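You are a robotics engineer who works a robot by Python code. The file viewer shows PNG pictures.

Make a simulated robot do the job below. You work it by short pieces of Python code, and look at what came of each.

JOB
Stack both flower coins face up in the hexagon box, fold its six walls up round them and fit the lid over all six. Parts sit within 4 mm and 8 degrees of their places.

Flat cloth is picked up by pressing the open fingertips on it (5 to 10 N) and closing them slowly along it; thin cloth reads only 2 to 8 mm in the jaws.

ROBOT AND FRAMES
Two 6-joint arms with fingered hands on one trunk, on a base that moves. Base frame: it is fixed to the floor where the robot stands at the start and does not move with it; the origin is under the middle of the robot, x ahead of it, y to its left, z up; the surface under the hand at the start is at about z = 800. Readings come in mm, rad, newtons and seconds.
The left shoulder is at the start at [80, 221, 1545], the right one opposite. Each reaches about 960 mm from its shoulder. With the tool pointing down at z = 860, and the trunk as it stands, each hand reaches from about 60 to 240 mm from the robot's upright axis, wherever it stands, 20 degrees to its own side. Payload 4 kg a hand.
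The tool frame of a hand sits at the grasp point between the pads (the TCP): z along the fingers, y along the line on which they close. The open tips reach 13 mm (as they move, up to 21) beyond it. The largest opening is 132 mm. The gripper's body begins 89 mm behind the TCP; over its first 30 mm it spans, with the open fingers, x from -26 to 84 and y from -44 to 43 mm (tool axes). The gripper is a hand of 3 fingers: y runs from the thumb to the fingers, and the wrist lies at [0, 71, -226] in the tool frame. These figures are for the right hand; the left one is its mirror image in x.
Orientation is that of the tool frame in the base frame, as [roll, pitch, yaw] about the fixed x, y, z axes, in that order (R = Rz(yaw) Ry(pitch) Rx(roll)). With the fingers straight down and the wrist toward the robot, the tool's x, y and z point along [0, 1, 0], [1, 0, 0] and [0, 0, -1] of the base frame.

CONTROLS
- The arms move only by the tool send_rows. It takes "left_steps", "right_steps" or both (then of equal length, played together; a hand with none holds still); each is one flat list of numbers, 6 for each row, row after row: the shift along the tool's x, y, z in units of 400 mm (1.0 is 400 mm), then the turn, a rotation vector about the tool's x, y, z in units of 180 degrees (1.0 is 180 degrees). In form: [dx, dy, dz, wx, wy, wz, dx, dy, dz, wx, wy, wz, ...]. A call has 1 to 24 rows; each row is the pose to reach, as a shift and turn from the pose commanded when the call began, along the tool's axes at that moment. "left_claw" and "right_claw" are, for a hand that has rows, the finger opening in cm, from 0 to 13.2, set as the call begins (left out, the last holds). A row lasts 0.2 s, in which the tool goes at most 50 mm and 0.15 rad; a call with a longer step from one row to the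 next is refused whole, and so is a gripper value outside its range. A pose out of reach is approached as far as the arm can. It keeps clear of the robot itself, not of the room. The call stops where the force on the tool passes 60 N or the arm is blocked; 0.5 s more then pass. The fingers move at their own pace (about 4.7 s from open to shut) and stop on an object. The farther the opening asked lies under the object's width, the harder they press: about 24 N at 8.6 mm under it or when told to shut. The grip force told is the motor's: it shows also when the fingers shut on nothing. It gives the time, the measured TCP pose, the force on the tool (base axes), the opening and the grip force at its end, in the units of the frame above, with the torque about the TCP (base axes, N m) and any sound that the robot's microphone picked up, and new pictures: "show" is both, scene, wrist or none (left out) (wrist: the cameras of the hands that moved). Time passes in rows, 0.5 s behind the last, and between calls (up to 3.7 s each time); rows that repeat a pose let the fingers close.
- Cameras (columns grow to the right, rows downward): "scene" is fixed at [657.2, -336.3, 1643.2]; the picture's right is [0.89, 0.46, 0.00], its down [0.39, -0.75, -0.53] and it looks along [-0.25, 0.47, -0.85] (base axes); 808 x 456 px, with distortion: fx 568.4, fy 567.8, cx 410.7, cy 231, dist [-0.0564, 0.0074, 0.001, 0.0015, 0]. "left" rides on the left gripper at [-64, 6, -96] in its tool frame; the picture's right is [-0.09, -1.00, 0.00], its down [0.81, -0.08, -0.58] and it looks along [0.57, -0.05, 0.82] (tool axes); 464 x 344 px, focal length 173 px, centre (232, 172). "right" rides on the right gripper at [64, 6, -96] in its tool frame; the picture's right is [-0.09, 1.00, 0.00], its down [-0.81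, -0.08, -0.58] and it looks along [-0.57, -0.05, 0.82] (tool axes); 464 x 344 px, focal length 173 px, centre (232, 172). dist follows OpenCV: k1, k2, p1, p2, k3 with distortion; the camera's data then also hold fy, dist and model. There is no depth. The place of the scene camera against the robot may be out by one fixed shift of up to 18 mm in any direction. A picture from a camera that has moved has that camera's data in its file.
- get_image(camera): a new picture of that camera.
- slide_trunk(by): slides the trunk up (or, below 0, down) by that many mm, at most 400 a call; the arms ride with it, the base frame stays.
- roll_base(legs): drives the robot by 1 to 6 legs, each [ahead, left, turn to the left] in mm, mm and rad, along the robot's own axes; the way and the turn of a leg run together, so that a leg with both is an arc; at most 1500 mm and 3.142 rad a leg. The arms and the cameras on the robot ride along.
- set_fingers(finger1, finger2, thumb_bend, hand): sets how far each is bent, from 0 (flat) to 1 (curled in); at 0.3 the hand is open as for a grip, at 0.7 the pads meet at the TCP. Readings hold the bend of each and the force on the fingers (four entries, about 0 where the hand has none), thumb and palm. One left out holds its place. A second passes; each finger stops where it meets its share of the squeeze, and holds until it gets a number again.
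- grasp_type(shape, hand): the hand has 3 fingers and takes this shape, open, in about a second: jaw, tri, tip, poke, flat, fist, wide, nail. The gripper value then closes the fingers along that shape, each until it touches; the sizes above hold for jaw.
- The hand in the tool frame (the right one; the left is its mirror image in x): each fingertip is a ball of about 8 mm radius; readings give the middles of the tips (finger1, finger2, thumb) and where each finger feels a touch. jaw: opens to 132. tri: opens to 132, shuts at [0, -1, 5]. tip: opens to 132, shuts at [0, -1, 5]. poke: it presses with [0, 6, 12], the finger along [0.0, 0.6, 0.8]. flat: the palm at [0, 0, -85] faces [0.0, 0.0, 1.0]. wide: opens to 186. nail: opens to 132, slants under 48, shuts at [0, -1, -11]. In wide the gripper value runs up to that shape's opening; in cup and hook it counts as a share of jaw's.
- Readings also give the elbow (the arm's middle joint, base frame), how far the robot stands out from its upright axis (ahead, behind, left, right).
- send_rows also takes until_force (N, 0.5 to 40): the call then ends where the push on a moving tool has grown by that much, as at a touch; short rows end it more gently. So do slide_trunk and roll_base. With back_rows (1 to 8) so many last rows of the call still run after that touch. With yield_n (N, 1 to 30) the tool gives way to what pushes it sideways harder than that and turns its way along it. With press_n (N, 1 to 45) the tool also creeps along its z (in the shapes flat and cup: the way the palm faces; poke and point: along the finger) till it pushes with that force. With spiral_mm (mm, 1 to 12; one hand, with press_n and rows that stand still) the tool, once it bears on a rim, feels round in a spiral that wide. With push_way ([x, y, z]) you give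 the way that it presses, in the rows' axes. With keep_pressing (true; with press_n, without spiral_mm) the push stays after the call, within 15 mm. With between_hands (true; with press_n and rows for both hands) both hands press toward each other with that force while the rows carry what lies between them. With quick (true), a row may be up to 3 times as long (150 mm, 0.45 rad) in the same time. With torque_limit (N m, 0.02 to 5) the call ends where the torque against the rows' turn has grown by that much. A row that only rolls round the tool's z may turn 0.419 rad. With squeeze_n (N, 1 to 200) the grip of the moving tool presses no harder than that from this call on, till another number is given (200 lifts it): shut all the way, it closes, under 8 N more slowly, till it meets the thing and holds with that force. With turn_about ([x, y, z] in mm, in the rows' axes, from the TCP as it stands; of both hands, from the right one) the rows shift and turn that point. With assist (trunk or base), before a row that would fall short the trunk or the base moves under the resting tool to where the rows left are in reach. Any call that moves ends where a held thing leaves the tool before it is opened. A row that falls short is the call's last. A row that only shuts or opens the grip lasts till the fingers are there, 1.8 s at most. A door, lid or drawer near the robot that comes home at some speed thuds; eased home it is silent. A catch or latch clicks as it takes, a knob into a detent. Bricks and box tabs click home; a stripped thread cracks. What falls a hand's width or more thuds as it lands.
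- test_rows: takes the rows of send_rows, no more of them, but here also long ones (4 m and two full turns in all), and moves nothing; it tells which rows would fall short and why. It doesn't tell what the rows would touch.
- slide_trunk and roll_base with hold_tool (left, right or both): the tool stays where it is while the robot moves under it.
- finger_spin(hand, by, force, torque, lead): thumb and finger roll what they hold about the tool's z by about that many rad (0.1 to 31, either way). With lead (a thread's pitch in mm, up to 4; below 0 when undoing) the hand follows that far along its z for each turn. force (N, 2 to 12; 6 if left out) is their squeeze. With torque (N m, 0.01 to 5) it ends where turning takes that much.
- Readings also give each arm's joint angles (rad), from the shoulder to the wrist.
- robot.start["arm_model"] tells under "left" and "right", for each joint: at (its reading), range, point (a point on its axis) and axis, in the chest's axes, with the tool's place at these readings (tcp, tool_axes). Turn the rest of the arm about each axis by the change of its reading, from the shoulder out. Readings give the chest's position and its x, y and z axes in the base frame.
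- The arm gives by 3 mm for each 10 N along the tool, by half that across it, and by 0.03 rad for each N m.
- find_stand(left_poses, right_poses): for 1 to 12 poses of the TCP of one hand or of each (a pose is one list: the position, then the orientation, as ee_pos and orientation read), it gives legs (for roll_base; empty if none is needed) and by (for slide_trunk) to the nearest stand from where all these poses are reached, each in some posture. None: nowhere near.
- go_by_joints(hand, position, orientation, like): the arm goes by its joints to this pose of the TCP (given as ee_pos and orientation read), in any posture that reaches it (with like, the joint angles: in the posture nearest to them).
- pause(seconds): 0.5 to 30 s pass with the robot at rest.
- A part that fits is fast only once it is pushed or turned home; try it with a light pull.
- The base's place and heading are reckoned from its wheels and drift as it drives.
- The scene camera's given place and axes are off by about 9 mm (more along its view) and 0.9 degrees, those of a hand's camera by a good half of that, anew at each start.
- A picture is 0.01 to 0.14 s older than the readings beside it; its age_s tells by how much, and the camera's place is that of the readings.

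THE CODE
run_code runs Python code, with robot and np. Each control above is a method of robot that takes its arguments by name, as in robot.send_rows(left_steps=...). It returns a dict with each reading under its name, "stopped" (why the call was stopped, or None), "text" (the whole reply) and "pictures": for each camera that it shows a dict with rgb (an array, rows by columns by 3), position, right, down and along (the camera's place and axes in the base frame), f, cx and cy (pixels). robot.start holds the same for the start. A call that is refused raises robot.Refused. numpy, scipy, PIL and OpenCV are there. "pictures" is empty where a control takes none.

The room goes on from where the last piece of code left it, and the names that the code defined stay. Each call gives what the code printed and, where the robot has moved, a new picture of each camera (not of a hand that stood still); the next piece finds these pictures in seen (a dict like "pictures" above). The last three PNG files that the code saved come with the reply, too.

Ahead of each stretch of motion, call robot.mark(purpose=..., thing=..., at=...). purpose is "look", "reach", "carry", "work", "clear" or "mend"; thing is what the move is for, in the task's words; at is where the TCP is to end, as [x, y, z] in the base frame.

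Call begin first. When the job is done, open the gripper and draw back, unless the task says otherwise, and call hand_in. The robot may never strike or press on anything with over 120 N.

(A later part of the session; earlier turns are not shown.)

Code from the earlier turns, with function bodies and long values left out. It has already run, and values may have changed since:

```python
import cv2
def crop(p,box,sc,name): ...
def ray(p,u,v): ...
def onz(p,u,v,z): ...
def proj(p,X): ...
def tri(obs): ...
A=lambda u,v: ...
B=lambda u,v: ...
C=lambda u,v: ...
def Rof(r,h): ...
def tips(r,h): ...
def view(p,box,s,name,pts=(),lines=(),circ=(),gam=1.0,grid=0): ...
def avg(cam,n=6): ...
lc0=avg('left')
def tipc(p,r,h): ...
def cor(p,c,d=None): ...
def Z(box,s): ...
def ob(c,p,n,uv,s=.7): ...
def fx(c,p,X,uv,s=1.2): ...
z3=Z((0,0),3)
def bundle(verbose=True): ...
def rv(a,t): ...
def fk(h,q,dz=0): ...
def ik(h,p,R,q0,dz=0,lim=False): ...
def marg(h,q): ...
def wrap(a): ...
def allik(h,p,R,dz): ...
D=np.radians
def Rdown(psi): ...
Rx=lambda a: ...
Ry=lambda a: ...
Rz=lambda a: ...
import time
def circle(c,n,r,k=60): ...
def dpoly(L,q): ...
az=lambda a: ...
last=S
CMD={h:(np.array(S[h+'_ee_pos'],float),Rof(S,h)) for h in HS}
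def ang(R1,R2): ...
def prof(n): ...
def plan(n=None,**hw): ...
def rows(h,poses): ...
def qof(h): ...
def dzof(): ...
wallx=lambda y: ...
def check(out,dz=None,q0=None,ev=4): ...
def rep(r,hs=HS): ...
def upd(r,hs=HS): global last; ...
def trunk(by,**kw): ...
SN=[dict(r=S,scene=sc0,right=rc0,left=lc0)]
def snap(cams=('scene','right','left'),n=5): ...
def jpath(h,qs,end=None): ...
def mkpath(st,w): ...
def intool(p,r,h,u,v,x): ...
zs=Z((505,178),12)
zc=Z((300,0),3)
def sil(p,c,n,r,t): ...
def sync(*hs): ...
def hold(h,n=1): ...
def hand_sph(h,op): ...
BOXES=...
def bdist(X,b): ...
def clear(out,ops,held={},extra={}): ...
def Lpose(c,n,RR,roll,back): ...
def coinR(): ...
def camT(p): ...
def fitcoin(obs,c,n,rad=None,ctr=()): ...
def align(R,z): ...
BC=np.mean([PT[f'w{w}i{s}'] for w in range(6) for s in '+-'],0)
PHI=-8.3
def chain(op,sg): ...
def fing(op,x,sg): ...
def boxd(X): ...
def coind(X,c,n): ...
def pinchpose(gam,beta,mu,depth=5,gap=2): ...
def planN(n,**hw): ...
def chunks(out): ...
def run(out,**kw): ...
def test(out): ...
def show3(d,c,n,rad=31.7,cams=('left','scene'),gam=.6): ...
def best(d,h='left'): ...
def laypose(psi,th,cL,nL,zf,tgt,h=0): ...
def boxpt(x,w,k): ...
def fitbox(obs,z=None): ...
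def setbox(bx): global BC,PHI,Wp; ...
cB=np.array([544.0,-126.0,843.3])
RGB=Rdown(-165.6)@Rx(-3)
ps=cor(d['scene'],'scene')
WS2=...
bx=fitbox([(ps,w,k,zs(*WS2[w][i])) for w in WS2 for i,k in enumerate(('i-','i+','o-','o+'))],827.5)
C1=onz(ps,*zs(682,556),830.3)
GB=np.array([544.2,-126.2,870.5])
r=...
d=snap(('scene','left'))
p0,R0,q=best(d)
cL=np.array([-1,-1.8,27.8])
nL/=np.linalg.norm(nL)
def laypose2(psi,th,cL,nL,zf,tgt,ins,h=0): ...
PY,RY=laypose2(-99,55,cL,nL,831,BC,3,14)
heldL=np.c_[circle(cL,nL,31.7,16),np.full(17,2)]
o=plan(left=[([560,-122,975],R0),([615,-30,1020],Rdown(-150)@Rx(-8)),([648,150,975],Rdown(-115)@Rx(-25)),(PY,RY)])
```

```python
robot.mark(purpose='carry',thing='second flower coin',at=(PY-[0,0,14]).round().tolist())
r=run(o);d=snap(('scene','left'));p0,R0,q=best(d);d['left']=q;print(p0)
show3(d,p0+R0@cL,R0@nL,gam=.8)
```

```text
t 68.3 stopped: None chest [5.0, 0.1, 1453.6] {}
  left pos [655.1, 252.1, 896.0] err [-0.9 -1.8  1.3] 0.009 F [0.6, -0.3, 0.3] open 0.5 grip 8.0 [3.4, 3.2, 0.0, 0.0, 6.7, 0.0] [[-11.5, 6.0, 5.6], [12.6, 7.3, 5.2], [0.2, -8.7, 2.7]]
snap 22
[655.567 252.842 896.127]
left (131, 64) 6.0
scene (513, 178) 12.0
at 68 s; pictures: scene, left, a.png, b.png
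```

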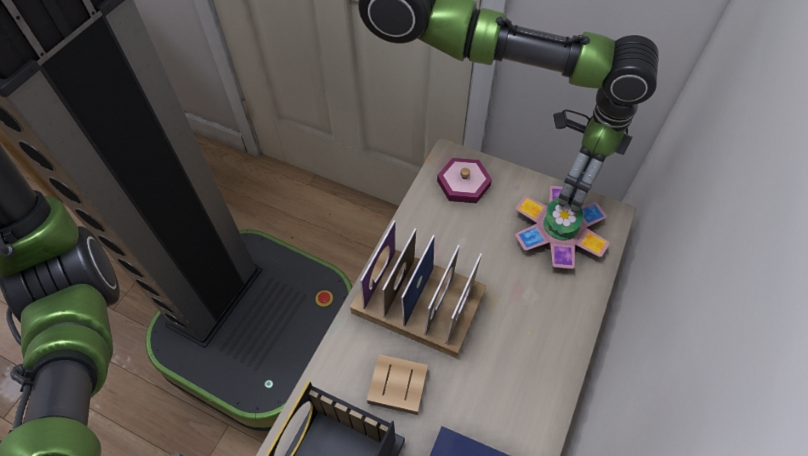

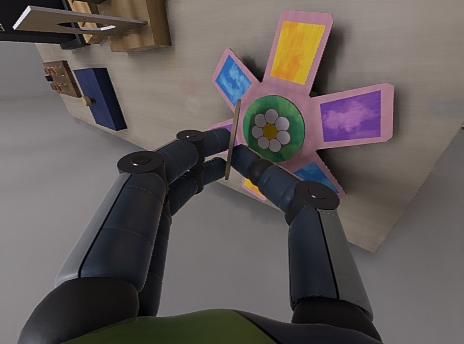

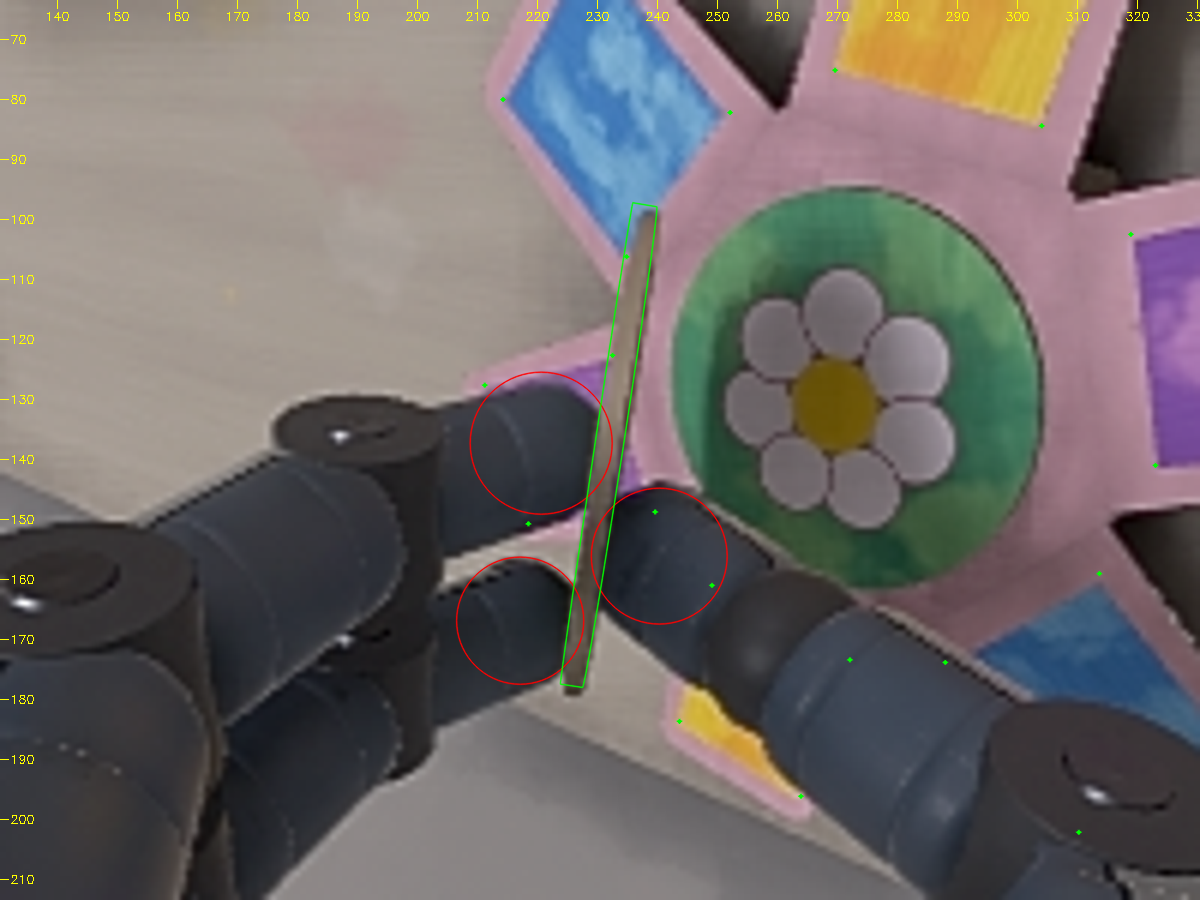

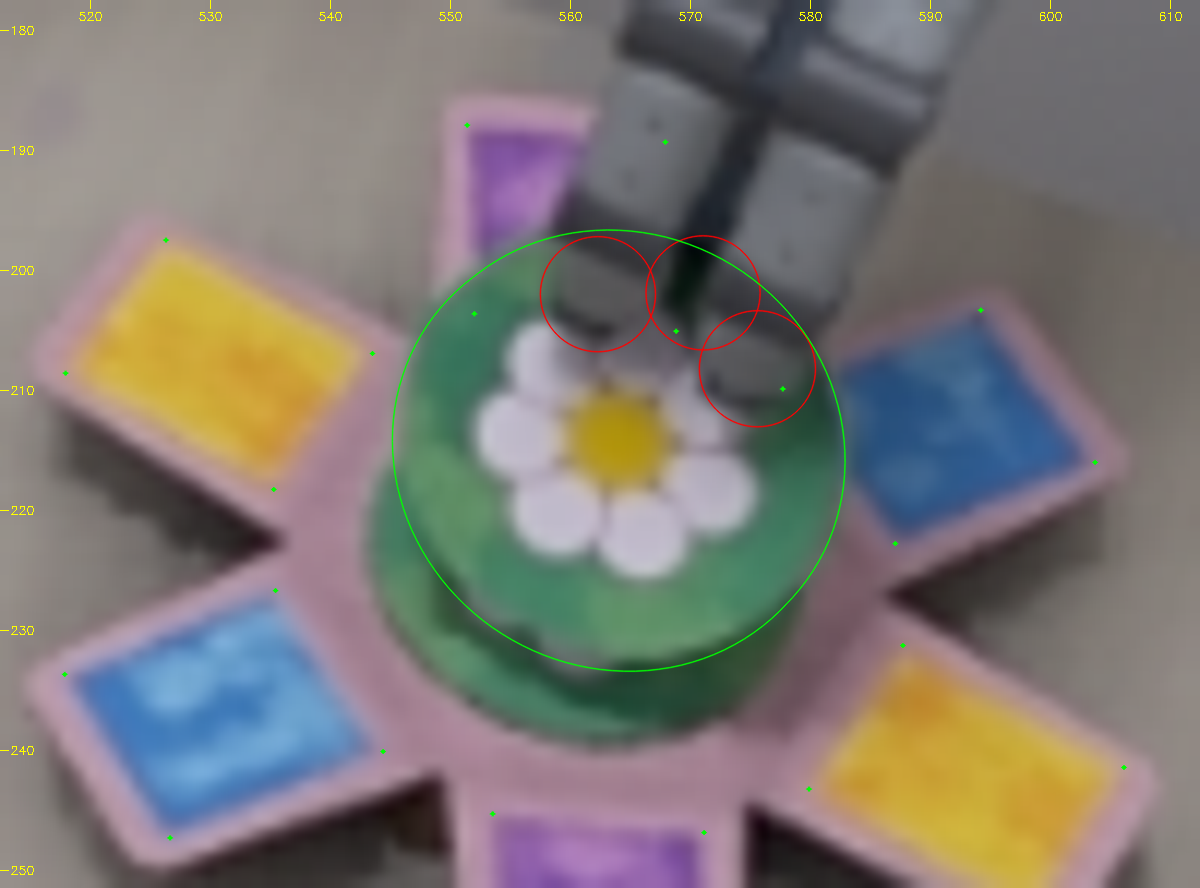

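```python
cL=np.array([-.4,-1.8,26.9]);CMD['left']=(p0,R0)
PY,RY=laypose2(-99,55,cL,nL,830.8,BC,3.2)
r=run(plan(n=4,left=[(PY,RY)]),until_force=2)
d=snap(('scene','left'));p0,R0,q=best(d);d['left']=q;print(p0,PY)
show3(d,p0+R0@cL,R0@nL,gam=.8)
ring=circle(p0+R0@(cL-1.5*nL),R0@nL,31.7,360);print('E',ring[ring[:,2].argmin()]-BC)
```

```text
t 69.6 stopped: None chest [5.1, 0.1, 1453.6] {}
  left pos [656.8, 255.1, 880.2] err [0.8 1.6 0.4] 0.002 F [0.6, 0.2, 0.3] open 0.5 grip 8.7 [3.4, 3.3, 0.0, 0.0, 6.8, 0.0] [[-11.5, 6.0, 5.6], [12.6, 7.3, 5.2], [0.2, -8.7, 2.7]]
snap 23
[656.757 254.789 880.237] [656.01  253.495 879.809]
left (131, 65) 6.0
scene (512, 182) 12.0
E [ -3.683 -26.827   4.208]
at 70 s; pictures: scene, left, a.png, b.png
```

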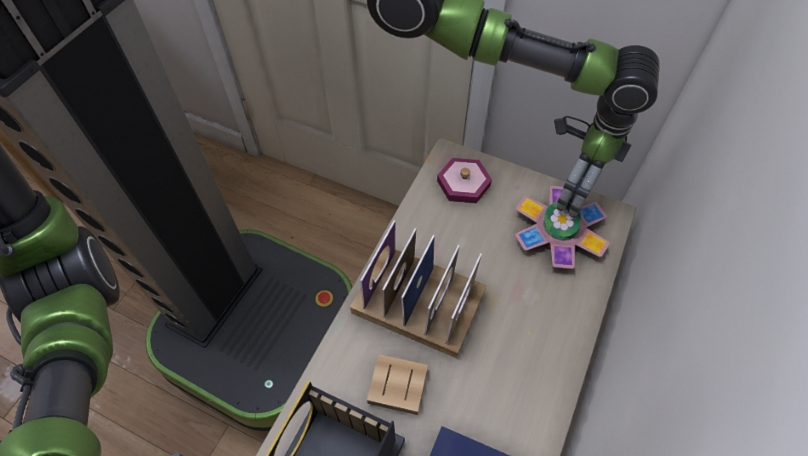

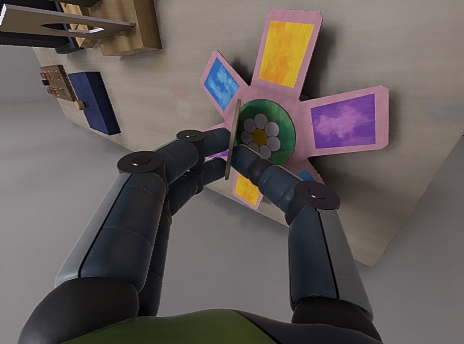

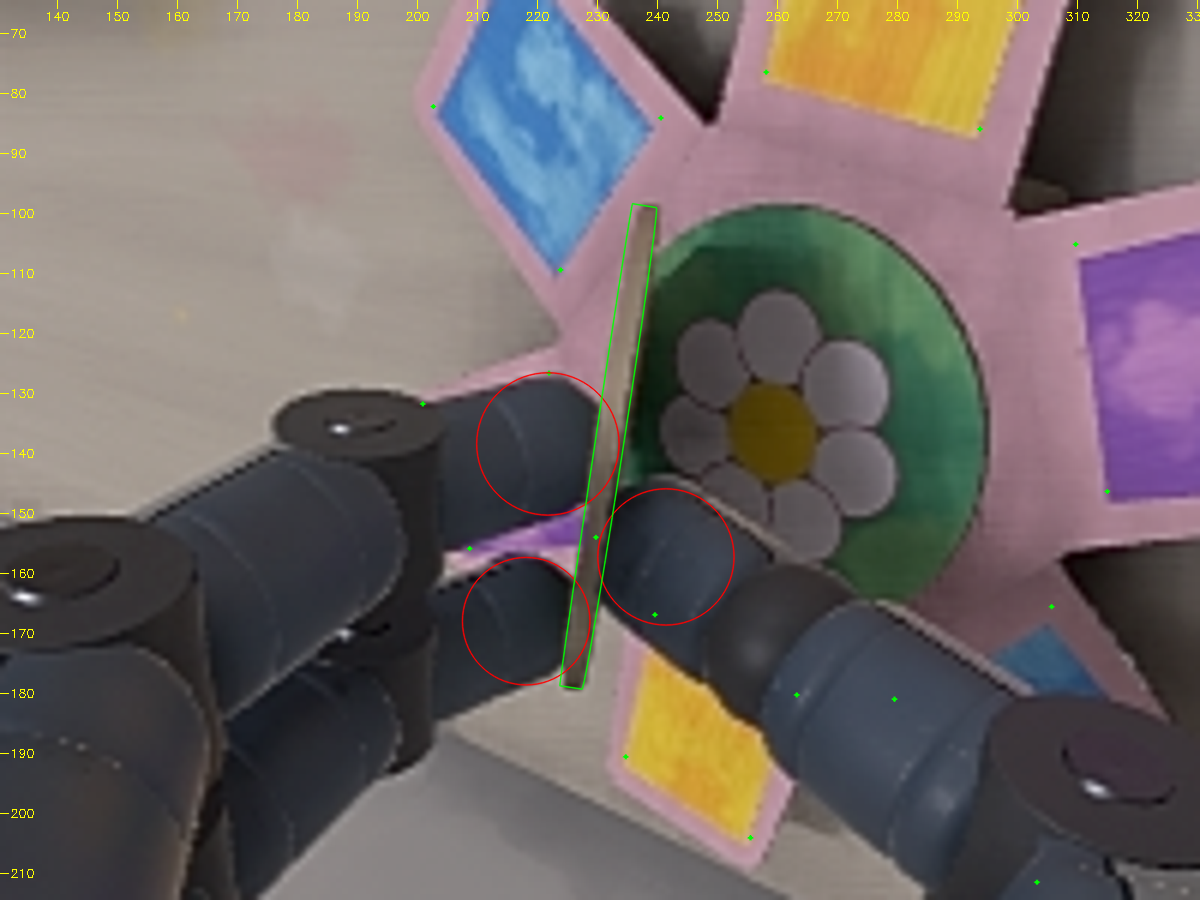

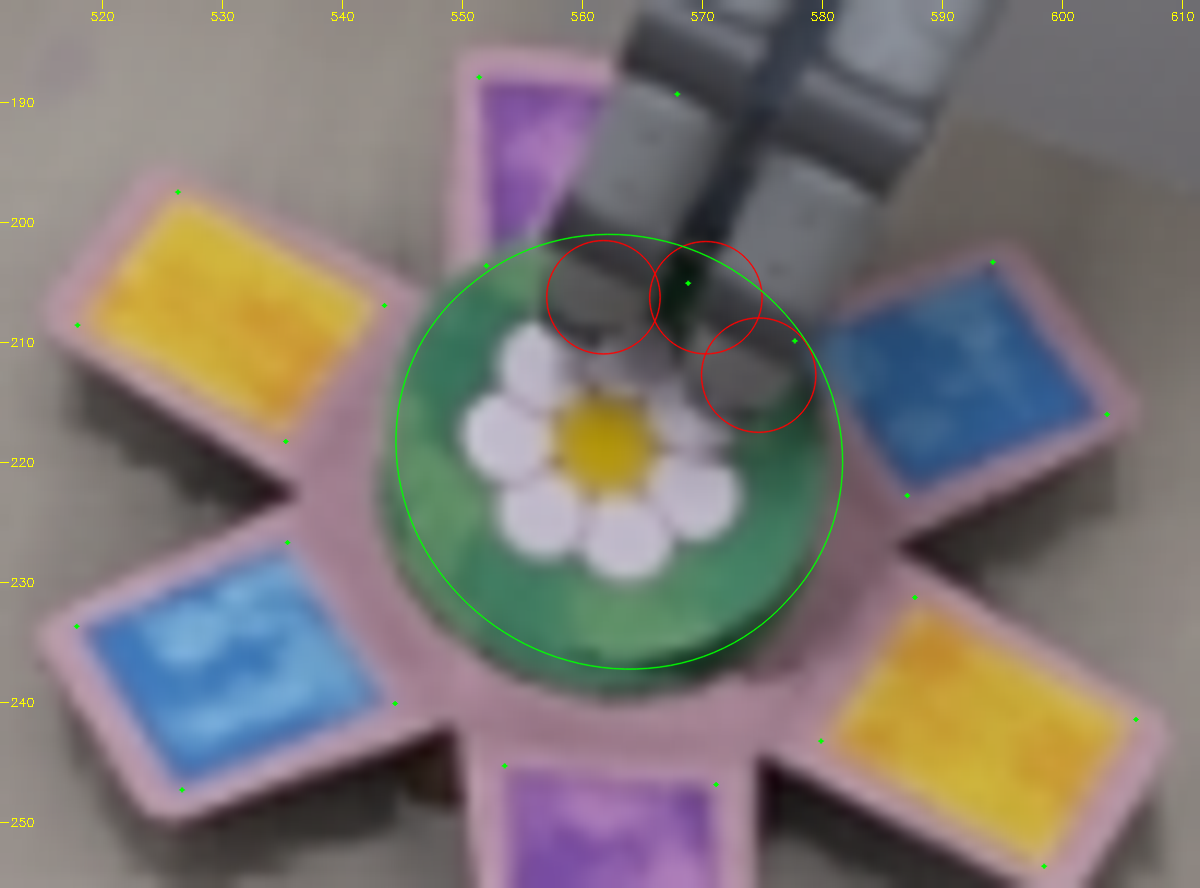

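```python
bk=-az(-99);P1,R1=CMD['left'];P1=P1-bk*1.0-[0,0,.9]
robot.mark(purpose='clear',thing='second flower coin',at=(P1+bk*28-[0,0,5]).round().tolist())
r=run({'left':[(P1,R1)]*3+[(P1+bk*28*s-np.array([0,0,5])*s,R1) for s in prof(8)]},left_claw=1.4)
d=snap(('scene','left'));p0,R0,q=best(d);d['left']=q
show3(d,np.r_[BC[:2],832],[0,0,1.],gam=.8)
```

```text
t 73.0 stopped: None chest [5.1, 0.3, 1453.6] {}
  left pos [660.6, 283.4, 873.4] err [ 0.4  3.2 -0.5] 0.003 F [-0.1, -0.2, 0.1] open 14.9 grip 0.2 [0.0, 0.0, 0.0, 0.0, 0.0, 0.0] [[-12.0, 14.7, 5.1], [12.5, 14.9, 4.8], [0.5, -16.1, 3.7]]
snap 24
left (129, 52) 6.0
scene (511, 186) 12.0
at 73 s; pictures: scene, left, a.png, b.png
```

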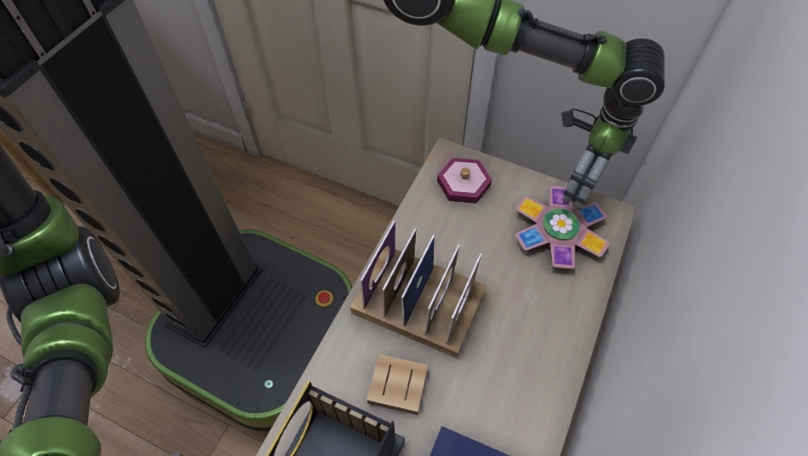

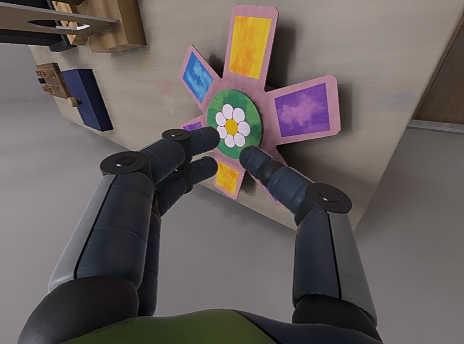

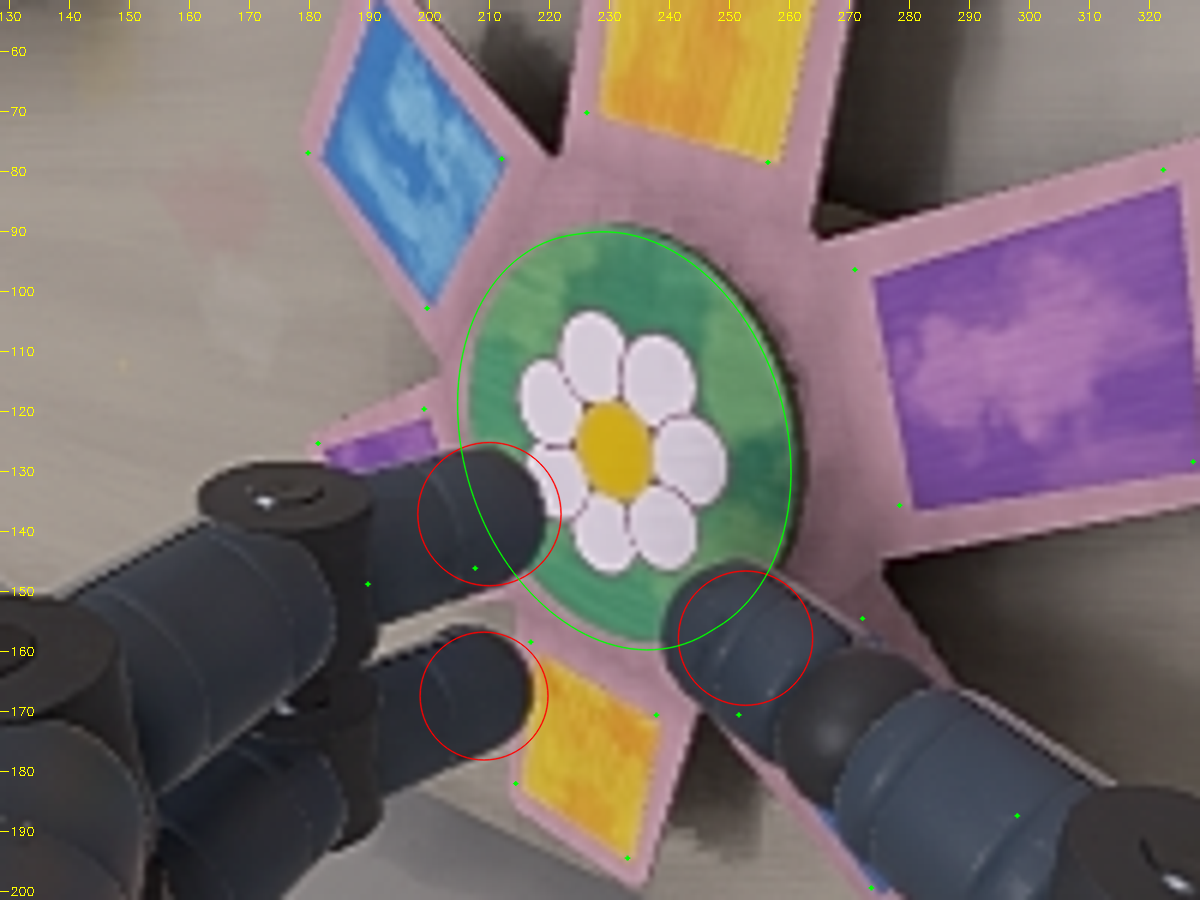

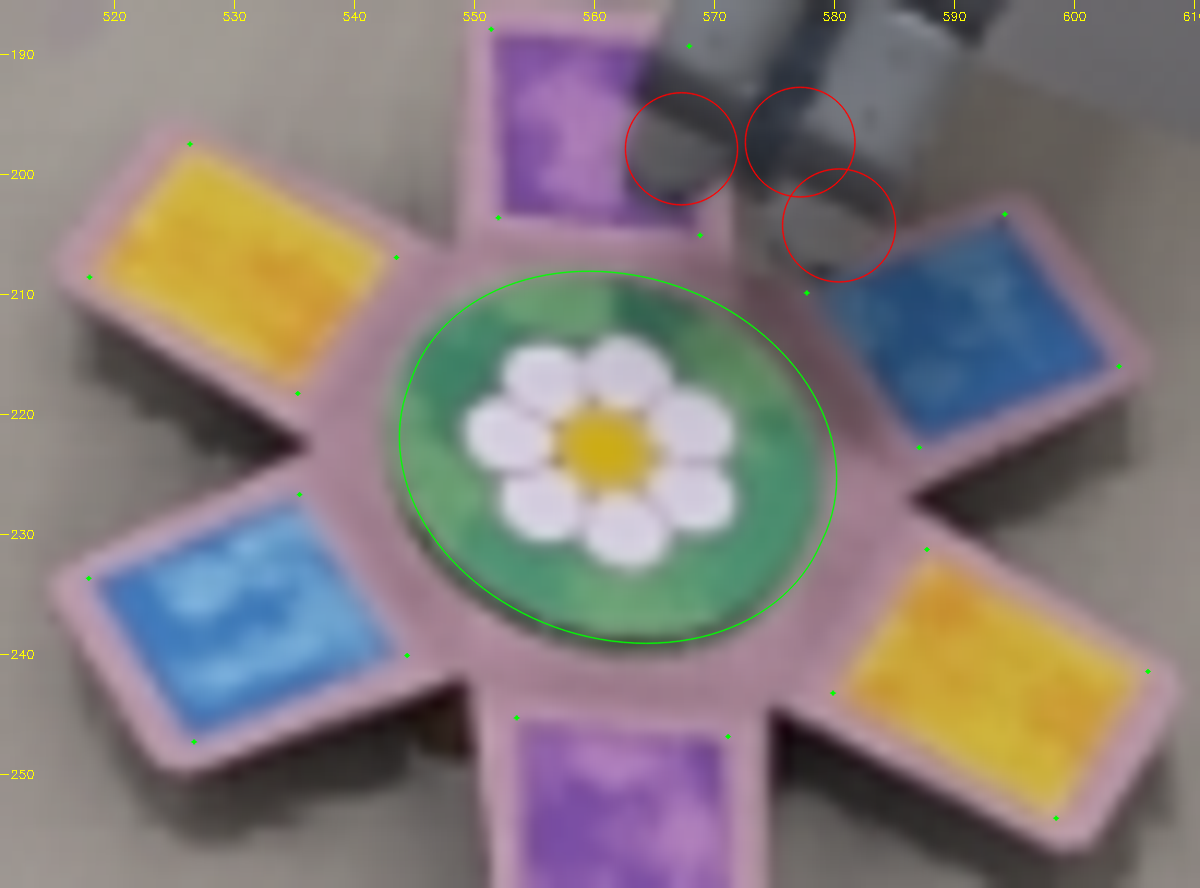

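```python
ps=cor(d['scene'],'scene');print('coin2',onz(ps,*Z((511,186),12)(604,450),833)-BC)
def plane(p,u1,u2):
    o,d1=ray(p,*u1);_,d2=ray(p,*u2);n=np.cross(d1,d2);n/=np.linalg.norm(n);return n,n@o
l0=cor(lc0,'left');s2=cor(SN[2]['scene'],'scene')
A1=plane(l0,z3(890,262),z3(445,865));A2=plane(s2,zc(965,598),zc(1285,0))
for z in(600,900):print(np.linalg.solve([A1[0][:2],A2[0][:2]],[A1[1]-A1[0][2]*z,A2[1]-A2[0][2]*z]))
for q in[(968,38),(916,238),(951,36),(898,250)]:print(onz(l0,*z3(*q),0),onz(l0,*z3(*q),80))
print(wallx(680),wallx(380),last['stands out'],last['left_ee_pos'])
view(ps,(428,148,500,210),16,'a.png',grid=10)
view(SN[9]['left'],(384,170,464,290),8,'b.png',grid=10,gam=.6)
view(SN[11]['left'],(384,170,464,290),8,'c.png',grid=10,gam=.6)
```

```text
coin2 [-2.03 -0.91  6.  ]
[764.529 650.421]
[766.934 660.095]
[773.991 389.177   0.   ] [764.827 387.369  80.   ]
[756.893 656.737   0.   ] [748.968 635.547  80.   ]
[798.479 388.625   0.   ] [787.541 386.857  80.   ]
[781.516 682.062   0.   ] [771.808 659.037  80.   ]
751.76 764.66 [719.0, 290.0, 415.0, 516.0] [660.6, 283.4, 873.4]
at 73 s; pictures: a.png, b.png, c.png
```

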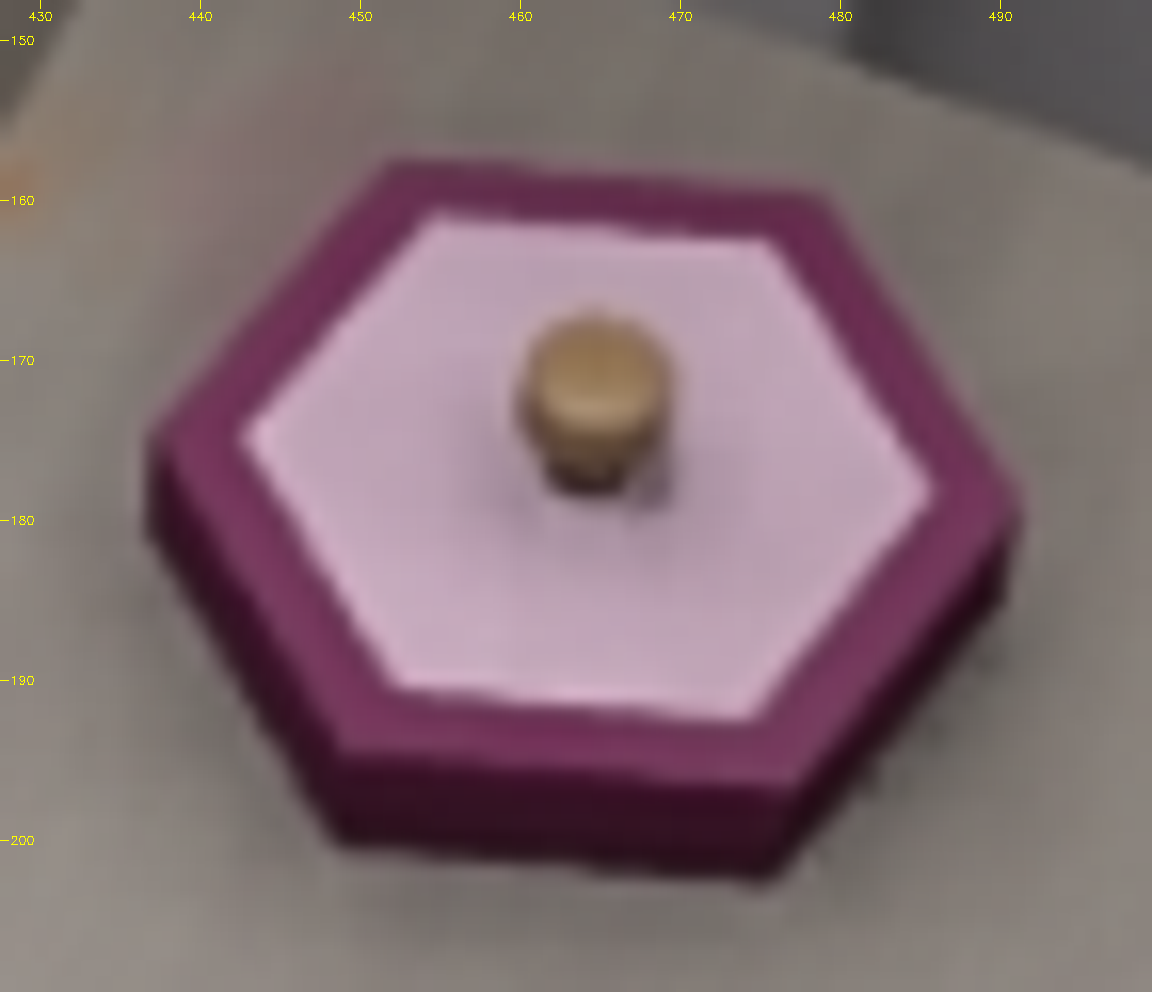

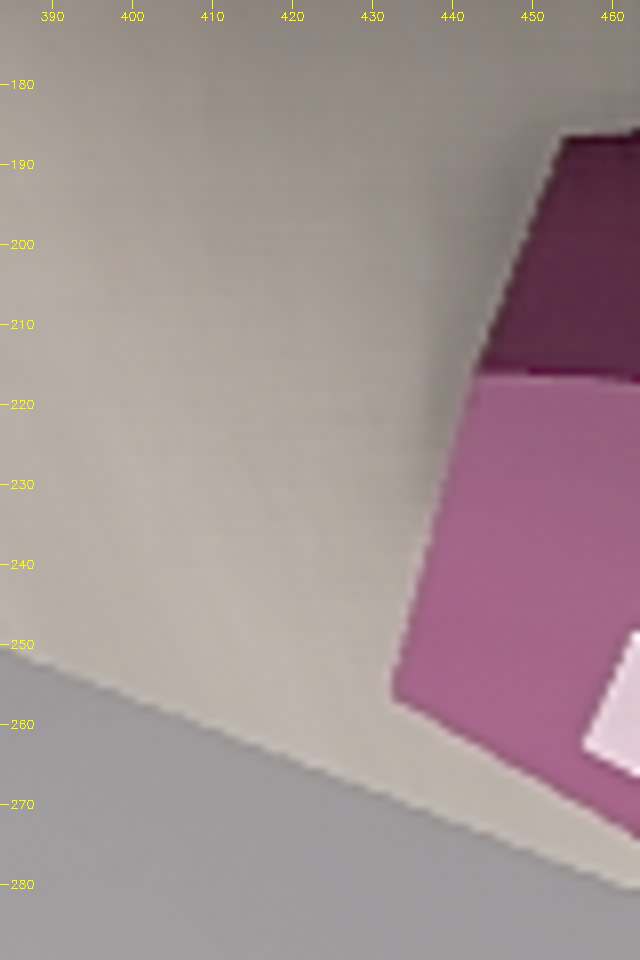

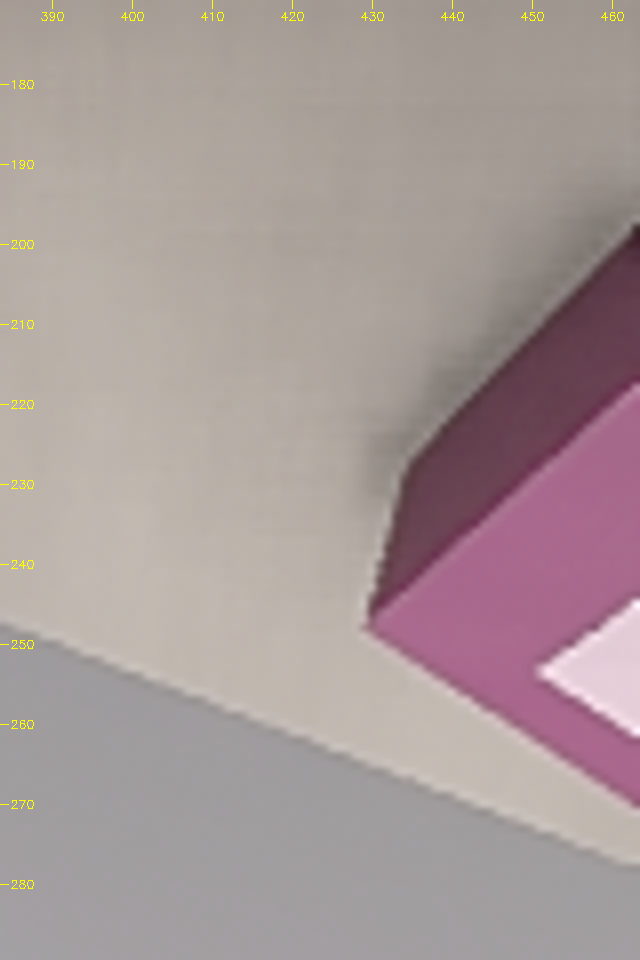

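```python
pl=cor(d['left'],'left');z1=Z((129,52),6)
bl=fitbox([(pl,w,k,z1(*q)) for w,k,q in[(2,'i+',(872,278)),(2,'i-',(913,512)),(2,'o+',(1180,181)),(3,'i-',(779,166)),(3,'i+',(597,116)),(4,'i-',(507,160)),(4,'i+',(433,308)),(4,'o+',(321,158)),(0,'i+',(660,715)),(0,'o+',(630,858)),(0,'o-',(520,785))]])
print(bl,[onz(pl,*z1(615,451),bl[2]+h)-bl[:3] for h in(4.5,5.7)])
view(SN[13]['left'],(20,10,170,150),7,'a.png',grid=10,gam=.7)
view(SN[24]['left'],(255,60,355,160),10,'b.png',grid=10,gam=.7)
view(SN[10]['left'],(215,160,300,235),12,'c.png',grid=10,gam=.5)
```

```text
rms 0.43
[655.892 251.11  827.012  -9.268] [array([-1.297, -0.4  ,  4.5  ]), array([-1.756,  0.54 ,  5.7  ])]
at 73 s; pictures: a.png, b.png, c.png
```

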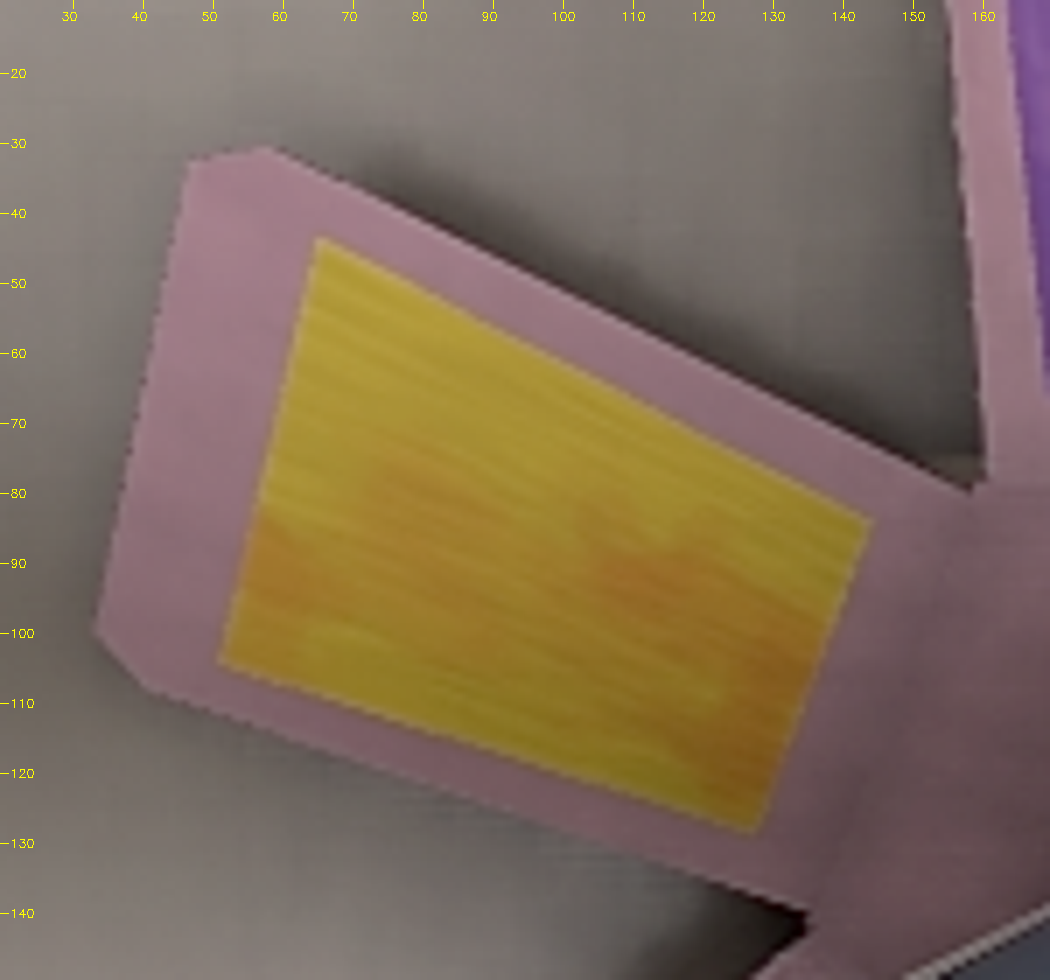

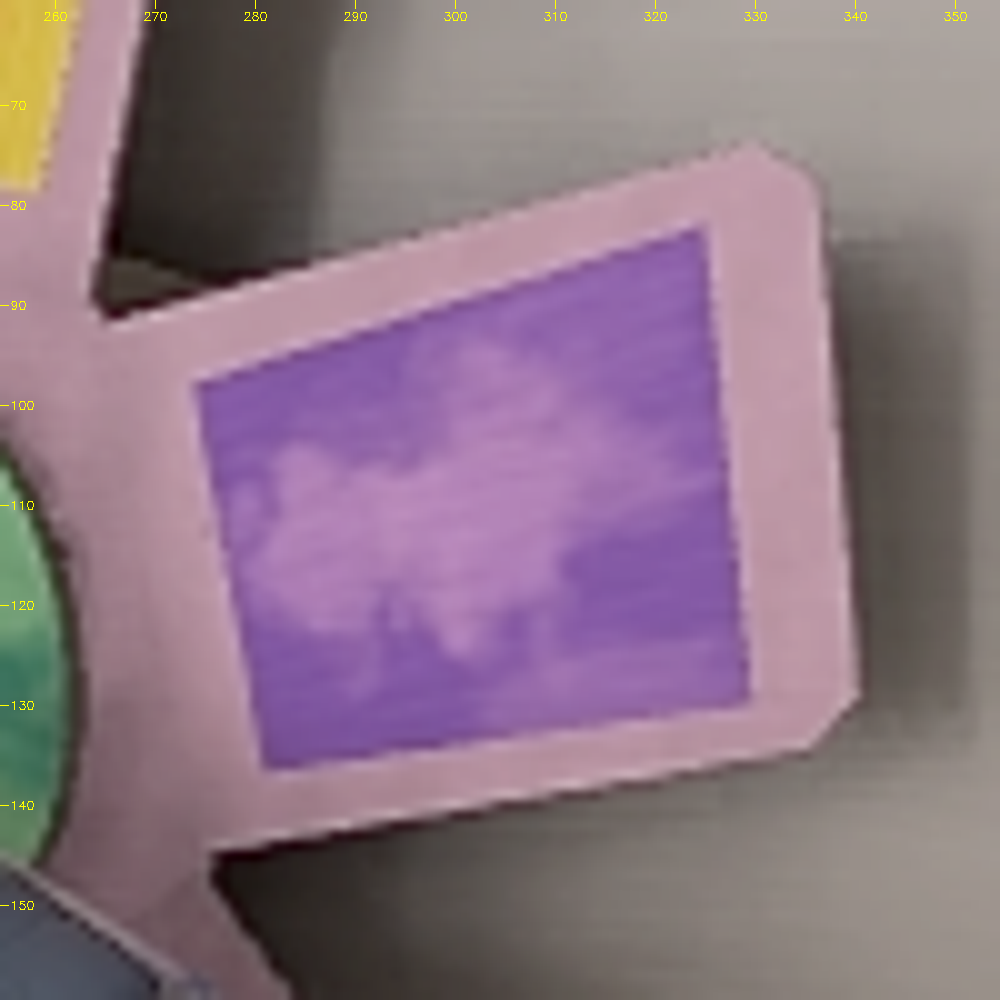

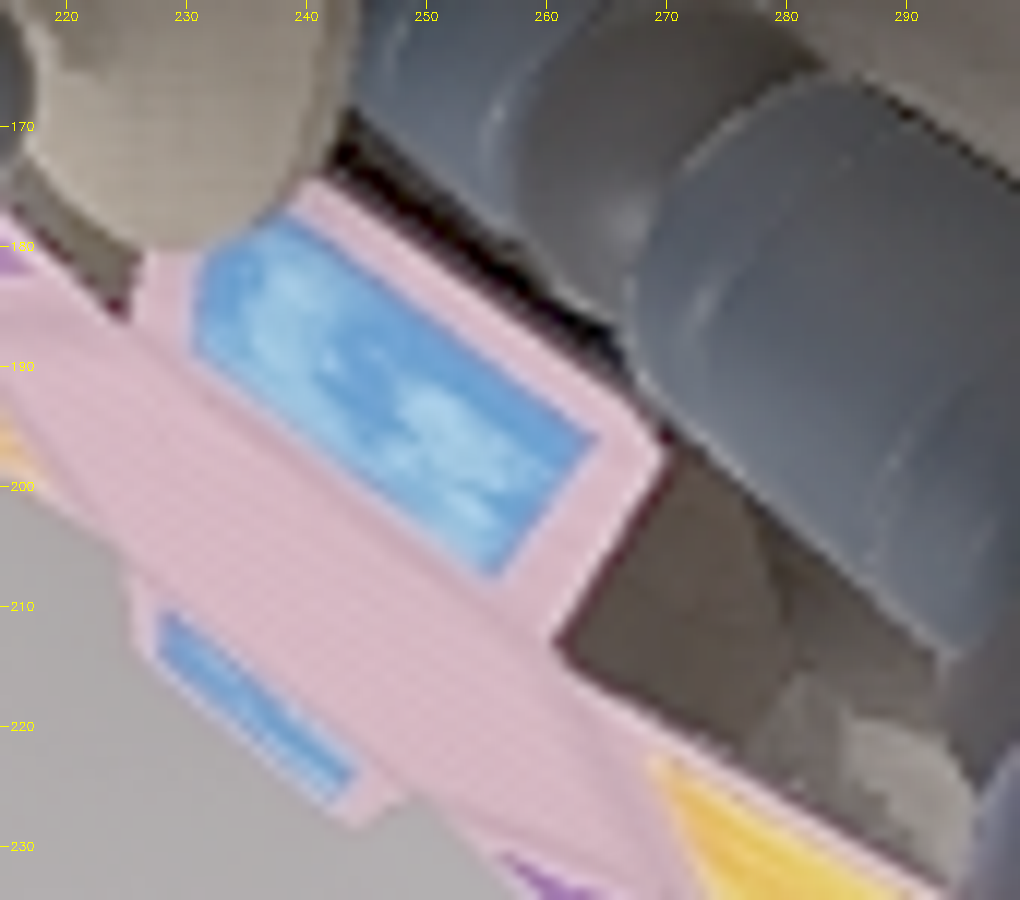

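```python
for src,qs in[([(873,522),(755,833),(318,237),(218,662)],[(188,162),(95,630),(270,148),(145,688),(972,492),(810,908)]),([(264,773),(192,383),(751,704),(706,226)],[(860,695),(818,188),(810,748),(760,145),(215,852),(108,323)])]:
    Hm=cv2.getPerspectiveTransform(np.float32(src),np.float32([(44.3,-15.2),(44.3,15.2),(80,-15.2),(80,15.2)]));print(cv2.perspectiveTransform(np.float32([qs]),Hm)[0].round(1).tolist())
RHG,ZH,WLN=38.5,826.4,46.8
def walld(X,w,al):
    a_=PHI+60*w;Y=X-np.r_[BC[:2],ZH];u=Y@az(a_)-RHG;v=Y@az(a_+90);z=Y[:,2];c,s=np.cos(D(al)),np.sin(D(al))
    return bdist(np.c_[u*c+z*s,v,z*c-u*s],([0,-20,-.6],[WLN,20,.6]))
def hand2(op):
    F=[fing(op,0,-1),fing(op,12,1),fing(op,-12,1)];body=np.array([(0,0,-115,42),(0,20,-160,42),(0,45,-195,42),(0,71,-226,60),(-70,6,-103,18),(-50,6,-115,15),(48,6,-120,16)])
    return np.vstack(F+[body]),np.r_[[0]*16,[1]*16,[2]*16,[3]*len(body)]
def envd(X,r,AL,skip=None,detail=False):
    Y=X-np.r_[BC[:2],0];o={'table':X[:,2]-800.5,'base':np.hypot(np.maximum(0,np.hypot(Y[:,0],Y[:,1])-36),np.maximum(0,X[:,2]-833)),'room':wallx(X[:,1])+4-X[:,0]}
    for k in('plates','lid'):o[k]=bdist(X,BOXES[k])
    for w in range(6):
        if w!=skip:o[f'w{w}']=walld(X,w,AL[w])
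    o={k:(v-r).min() for k,v in o.items()};return o if detail else min(o.values())
def contact(w,al,R,op,tip,v,s):
    Sp,g=hand2(op);a_=PHI+60*w;e=az(a_)*np.cos(D(al))+[0,0,np.sin(D(al))];m=az(a_)*np.sin(D(al))-[0,0,np.cos(D(al))]
    b0=np.r_[BC[:2],ZH]+az(a_)*RHG+az(a_+90)*v+e*s;rel=(Sp[:,:3]-Sp[16*tip,:3])@R.T;sel=(g==tip)&(np.arange(len(g))%16<8)
    off=20.
    for i in range(12):off-=(walld(b0+m*off+rel[sel],w,al)-Sp[sel,3]).min()
    return b0+m*off-R@Sp[16*tip,:3],off
ALS=[0,10,20,30,40,50,60,70,80,90];SS=[48.5,47,45,43,41.5,40,39,38,37.5,37]
def scoop(w,R,op,tip,v):return [contact(w,al,R,op,tip,v,s)[0] for al,s in zip(ALS,SS)]
def evalw(w,R,op,tip,v,AL,dz):
    Sp,g=hand2(op);m={}
    for i in(0,3,6,9):
        p,off=contact(w,ALS[i],R,op,tip,v,SS[i]);X=p+Sp[:,:3]@R.T
        if not 4<off<12.5:return None
        o=envd(X,Sp[:,3],AL,w,True);oth=(g!=0) if tip==0 else (g==0)|(g==3);o['own']=(walld(X[oth],w,ALS[i])-Sp[oth,3]).min()
        for k in o:m[k]=min(m.get(k,999),o[k])
        if min(v_ for k,v_ in m.items() if k!='table')<3:return None
    for i in(0,9):
        q,ok=ik('left',contact(w,ALS[i],R,op,tip,v,SS[i])[0],R,[0,.5,1.1,-.5,-1.4,-1.9],dz)
        if not ok or marg('left',q)<.1 or q[2]<.55 or abs(q[4])<.4:return None
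    sh=R@(Sp[16*tip+4,:3]-Sp[16*tip,:3]);return m,np.degrees(np.arctan2(sh@az(PHI+60*w),sh[2]))
t0=time.time();CAND={};AL=[0]*6;OP=70
for w in(2,1,0,5,4,3):
    CAND[w]=[]
    for psi in range(-165,-54,15):
      for tip in(0,1,2):
        if np.cos(D(psi+(180 if tip==0 else 0)-PHI-60*w))<.3:continue
        for t in(12,18,25,33):
          for s in(-20,-10,0,10,20):
            R=Rdown(psi)@Ry(s)@Rx(-t if tip==0 else t)
            if tip and (R[:,0]@az(PHI+60*w))*(1 if tip==1 else -1)>0:continue
            e=evalw(w,R,OP,tip,0,AL,-150)
            if e:CAND[w].append((psi,tip,t,s,round(e[1]),{k:round(float(v),1) for k,v in e[0].items() if v<14}))
    AL[w]=90;print('wall',w,len(CAND[w]),round(time.time()-t0))
    for c in sorted(CAND[w],key=lambda c:-min(c[4],55)-2*min([10]+[v for k,v in c[5].items() if k!='table'])+abs(c[3])*.1+abs(c[0]+115)*.02)[:7]:print('  ',c)
```

```text
[[86.0999984741211, -15.699999809265137], [86.0, 15.699999809265137], [82.9000015258789, -18.799999237060547], [83.19999694824219, 18.799999237060547], [38.0, -21.5], [37.599998474121094, 20.899999618530273]]
[[86.4000015258789, -15.600000381469727], [86.19999694824219, 15.399999618530273], [83.30000305175781, -18.700000762939453], [83.30000305175781, 18.799999237060547], [38.70000076293945, -21.299999237060547], [38.400001525878906, 21.200000762939453]]
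wall 2 45 0
   (-90, 0, 33, 0, 57, {'table': 6.0})
   (-75, 0, 33, 0, 58, {'table': 6.3})
   (-60, 0, 33, 0, 58, {'table': 6.2})
   (-105, 0, 33, 10, 55, {'table': 5.9})
   (-90, 0, 33, -10, 56, {'table': 6.0})
   (-90, 0, 33, 10, 58, {'table': 6.3})
   (-75, 0, 33, -10, 59, {'table': 6.4})
wall 1 14 1
   (-120, 0, 33, 10, 58, {'table': 6.3, 'room': 10.5, 'w2': 13.1})
   (-105, 0, 33, 10, 55, {'table': 5.9})
   (-105, 0, 33, 20, 55, {'table': 6.3})
   (-90, 0, 33, 10, 50, {'table': 5.4})
   (-120, 0, 25, 10, 50, {'table': 5.2, 'base': 9.3})
   (-90, 0, 33, 20, 48, {'table': 5.7})
   (-105, 0, 25, 10, 47, {'table': 4.9, 'base': 8.9})
wall 0 0 1
wall 5 7 1
   (-120, 2, 33, 0, 46, {'table': 4.7})
   (-105, 2, 33, 10, 51, {'table': 5.5, 'w0': 5.7})
   (-135, 2, 33, -10, 40, {'table': -0.5, 'room': 13.8, 'plates': 9.3})
   (-120, 2, 25, 0, 37, {'table': 2.8})
   (-120, 2, 33, 10, 42, {'table': 4.0, 'plates': 6.5})
   (-105, 2, 25, 10, 42, {'table': 4.0, 'w0': 5.8})
   (-75, 2, 18, 20, 44, {'table': 4.9, 'base': 3.5, 'w0': 4.7, 'w1': 13.7, 'w2': 10.8})
wall 4 42 2
   (-165, 2, 33, 0, 53, {'table': 5.6})
   (-105, 1, 33, -20, 55, {'table': 6.3, 'plates': 8.8})
   (-120, 1, 25, 0, 50, {'table': 5.1, 'base': 11.8, 'w2': 11.5})
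   (-120, 1, 25, -20, 51, {'table': 5.7})
   (-120, 1, 25, -10, 50, {'table': 5.2, 'base': 13.4})
   (-105, 1, 25, 20, 53, {'table': -2.3, 'plates': 8.9, 'w2': 9.3, 'w3': 12.2})
   (-90, 1, 33, -10, 50, {'table': 5.4})
wall 3 23 2
   (-60, 0, 33, 20, 54, {'table': 6.2})
   (-60, 0, 33, 10, 50, {'table': 5.4})
   (-60, 0, 25, 20, 48, {'table': 5.4})
   (-60, 0, 33, 0, 46, {'table': 4.7, 'w4': 10.7})
   (-150, 1, 33, -10, 50, {'table': 5.4, 'lid': 7.6, 'w2': 9.0})
   (-75, 0, 33, 20, 46, {'table': 5.2, 'w2': 13.5})
   (-150, 1, 25, 0, 43, {'table': 4.5, 'lid': 9.4})
at 73 s; pictures: none, as the robot has not moved
```

```python
WLN=47.7;SS=[49.4,48,46,44,42.5,41,40,39,38.5,38]
for AL in([0,0,90,0,0,0],[0,90,90,0,0,0]):
  C=[];w=0
  for op in(55,70,90):
    for psi in range(-165,-74,10):
      for t in(8,12,16,20,25,33):
        for s in(-30,-20,-10,0,10,20,30):
          for v in(0,9):
            e=evalw(w,Rdown(psi)@Ry(s)@Rx(-t),op,0,v,AL,-150)
            if e and e[0]['table']>2:C.append((op,psi,t,s,v,round(e[1]),{k:round(float(x),1) for k,x in e[0].items() if x<14}))
  print(AL,len(C))
  for c in sorted(C,key=lambda c:-min(c[5],50)-2*min([10]+[v for k,v in c[6].items() if k!='table']))[:10]:print('  ',c)
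Sp,g=hand2(70);R=Rdown(-150)@Rx(-20);p,off=contact(0,0,R,70,0,0,SS[0]);X=p+Sp[:,:3]@R.T;print(off,(wallx(X[:,1])-X[:,0]-Sp[:,3]).round())
```

```text
[0, 0, 90, 0, 0, 0] 0
[0, 90, 90, 0, 0, 0] 0
11.866634961540267 [ 20.  17.  14.  11.   7.   4.   2.  -1.  -3.  -6.  -8.  -6.  -5.  -4.  -2.  26.  88.  88.  88.  88.  89.  89.  86.  84.  81.  78.  76.  69.  62.  54.  47.
  98.  99.  99.  99.  99. 100. 100.  97.  95.  92.  89.  87.  80.  73.  66.  59. 109. -13. -10.  -0.  -6.  52.  42.  -6.]
at 73 s; pictures: none, as the robot has not moved
```

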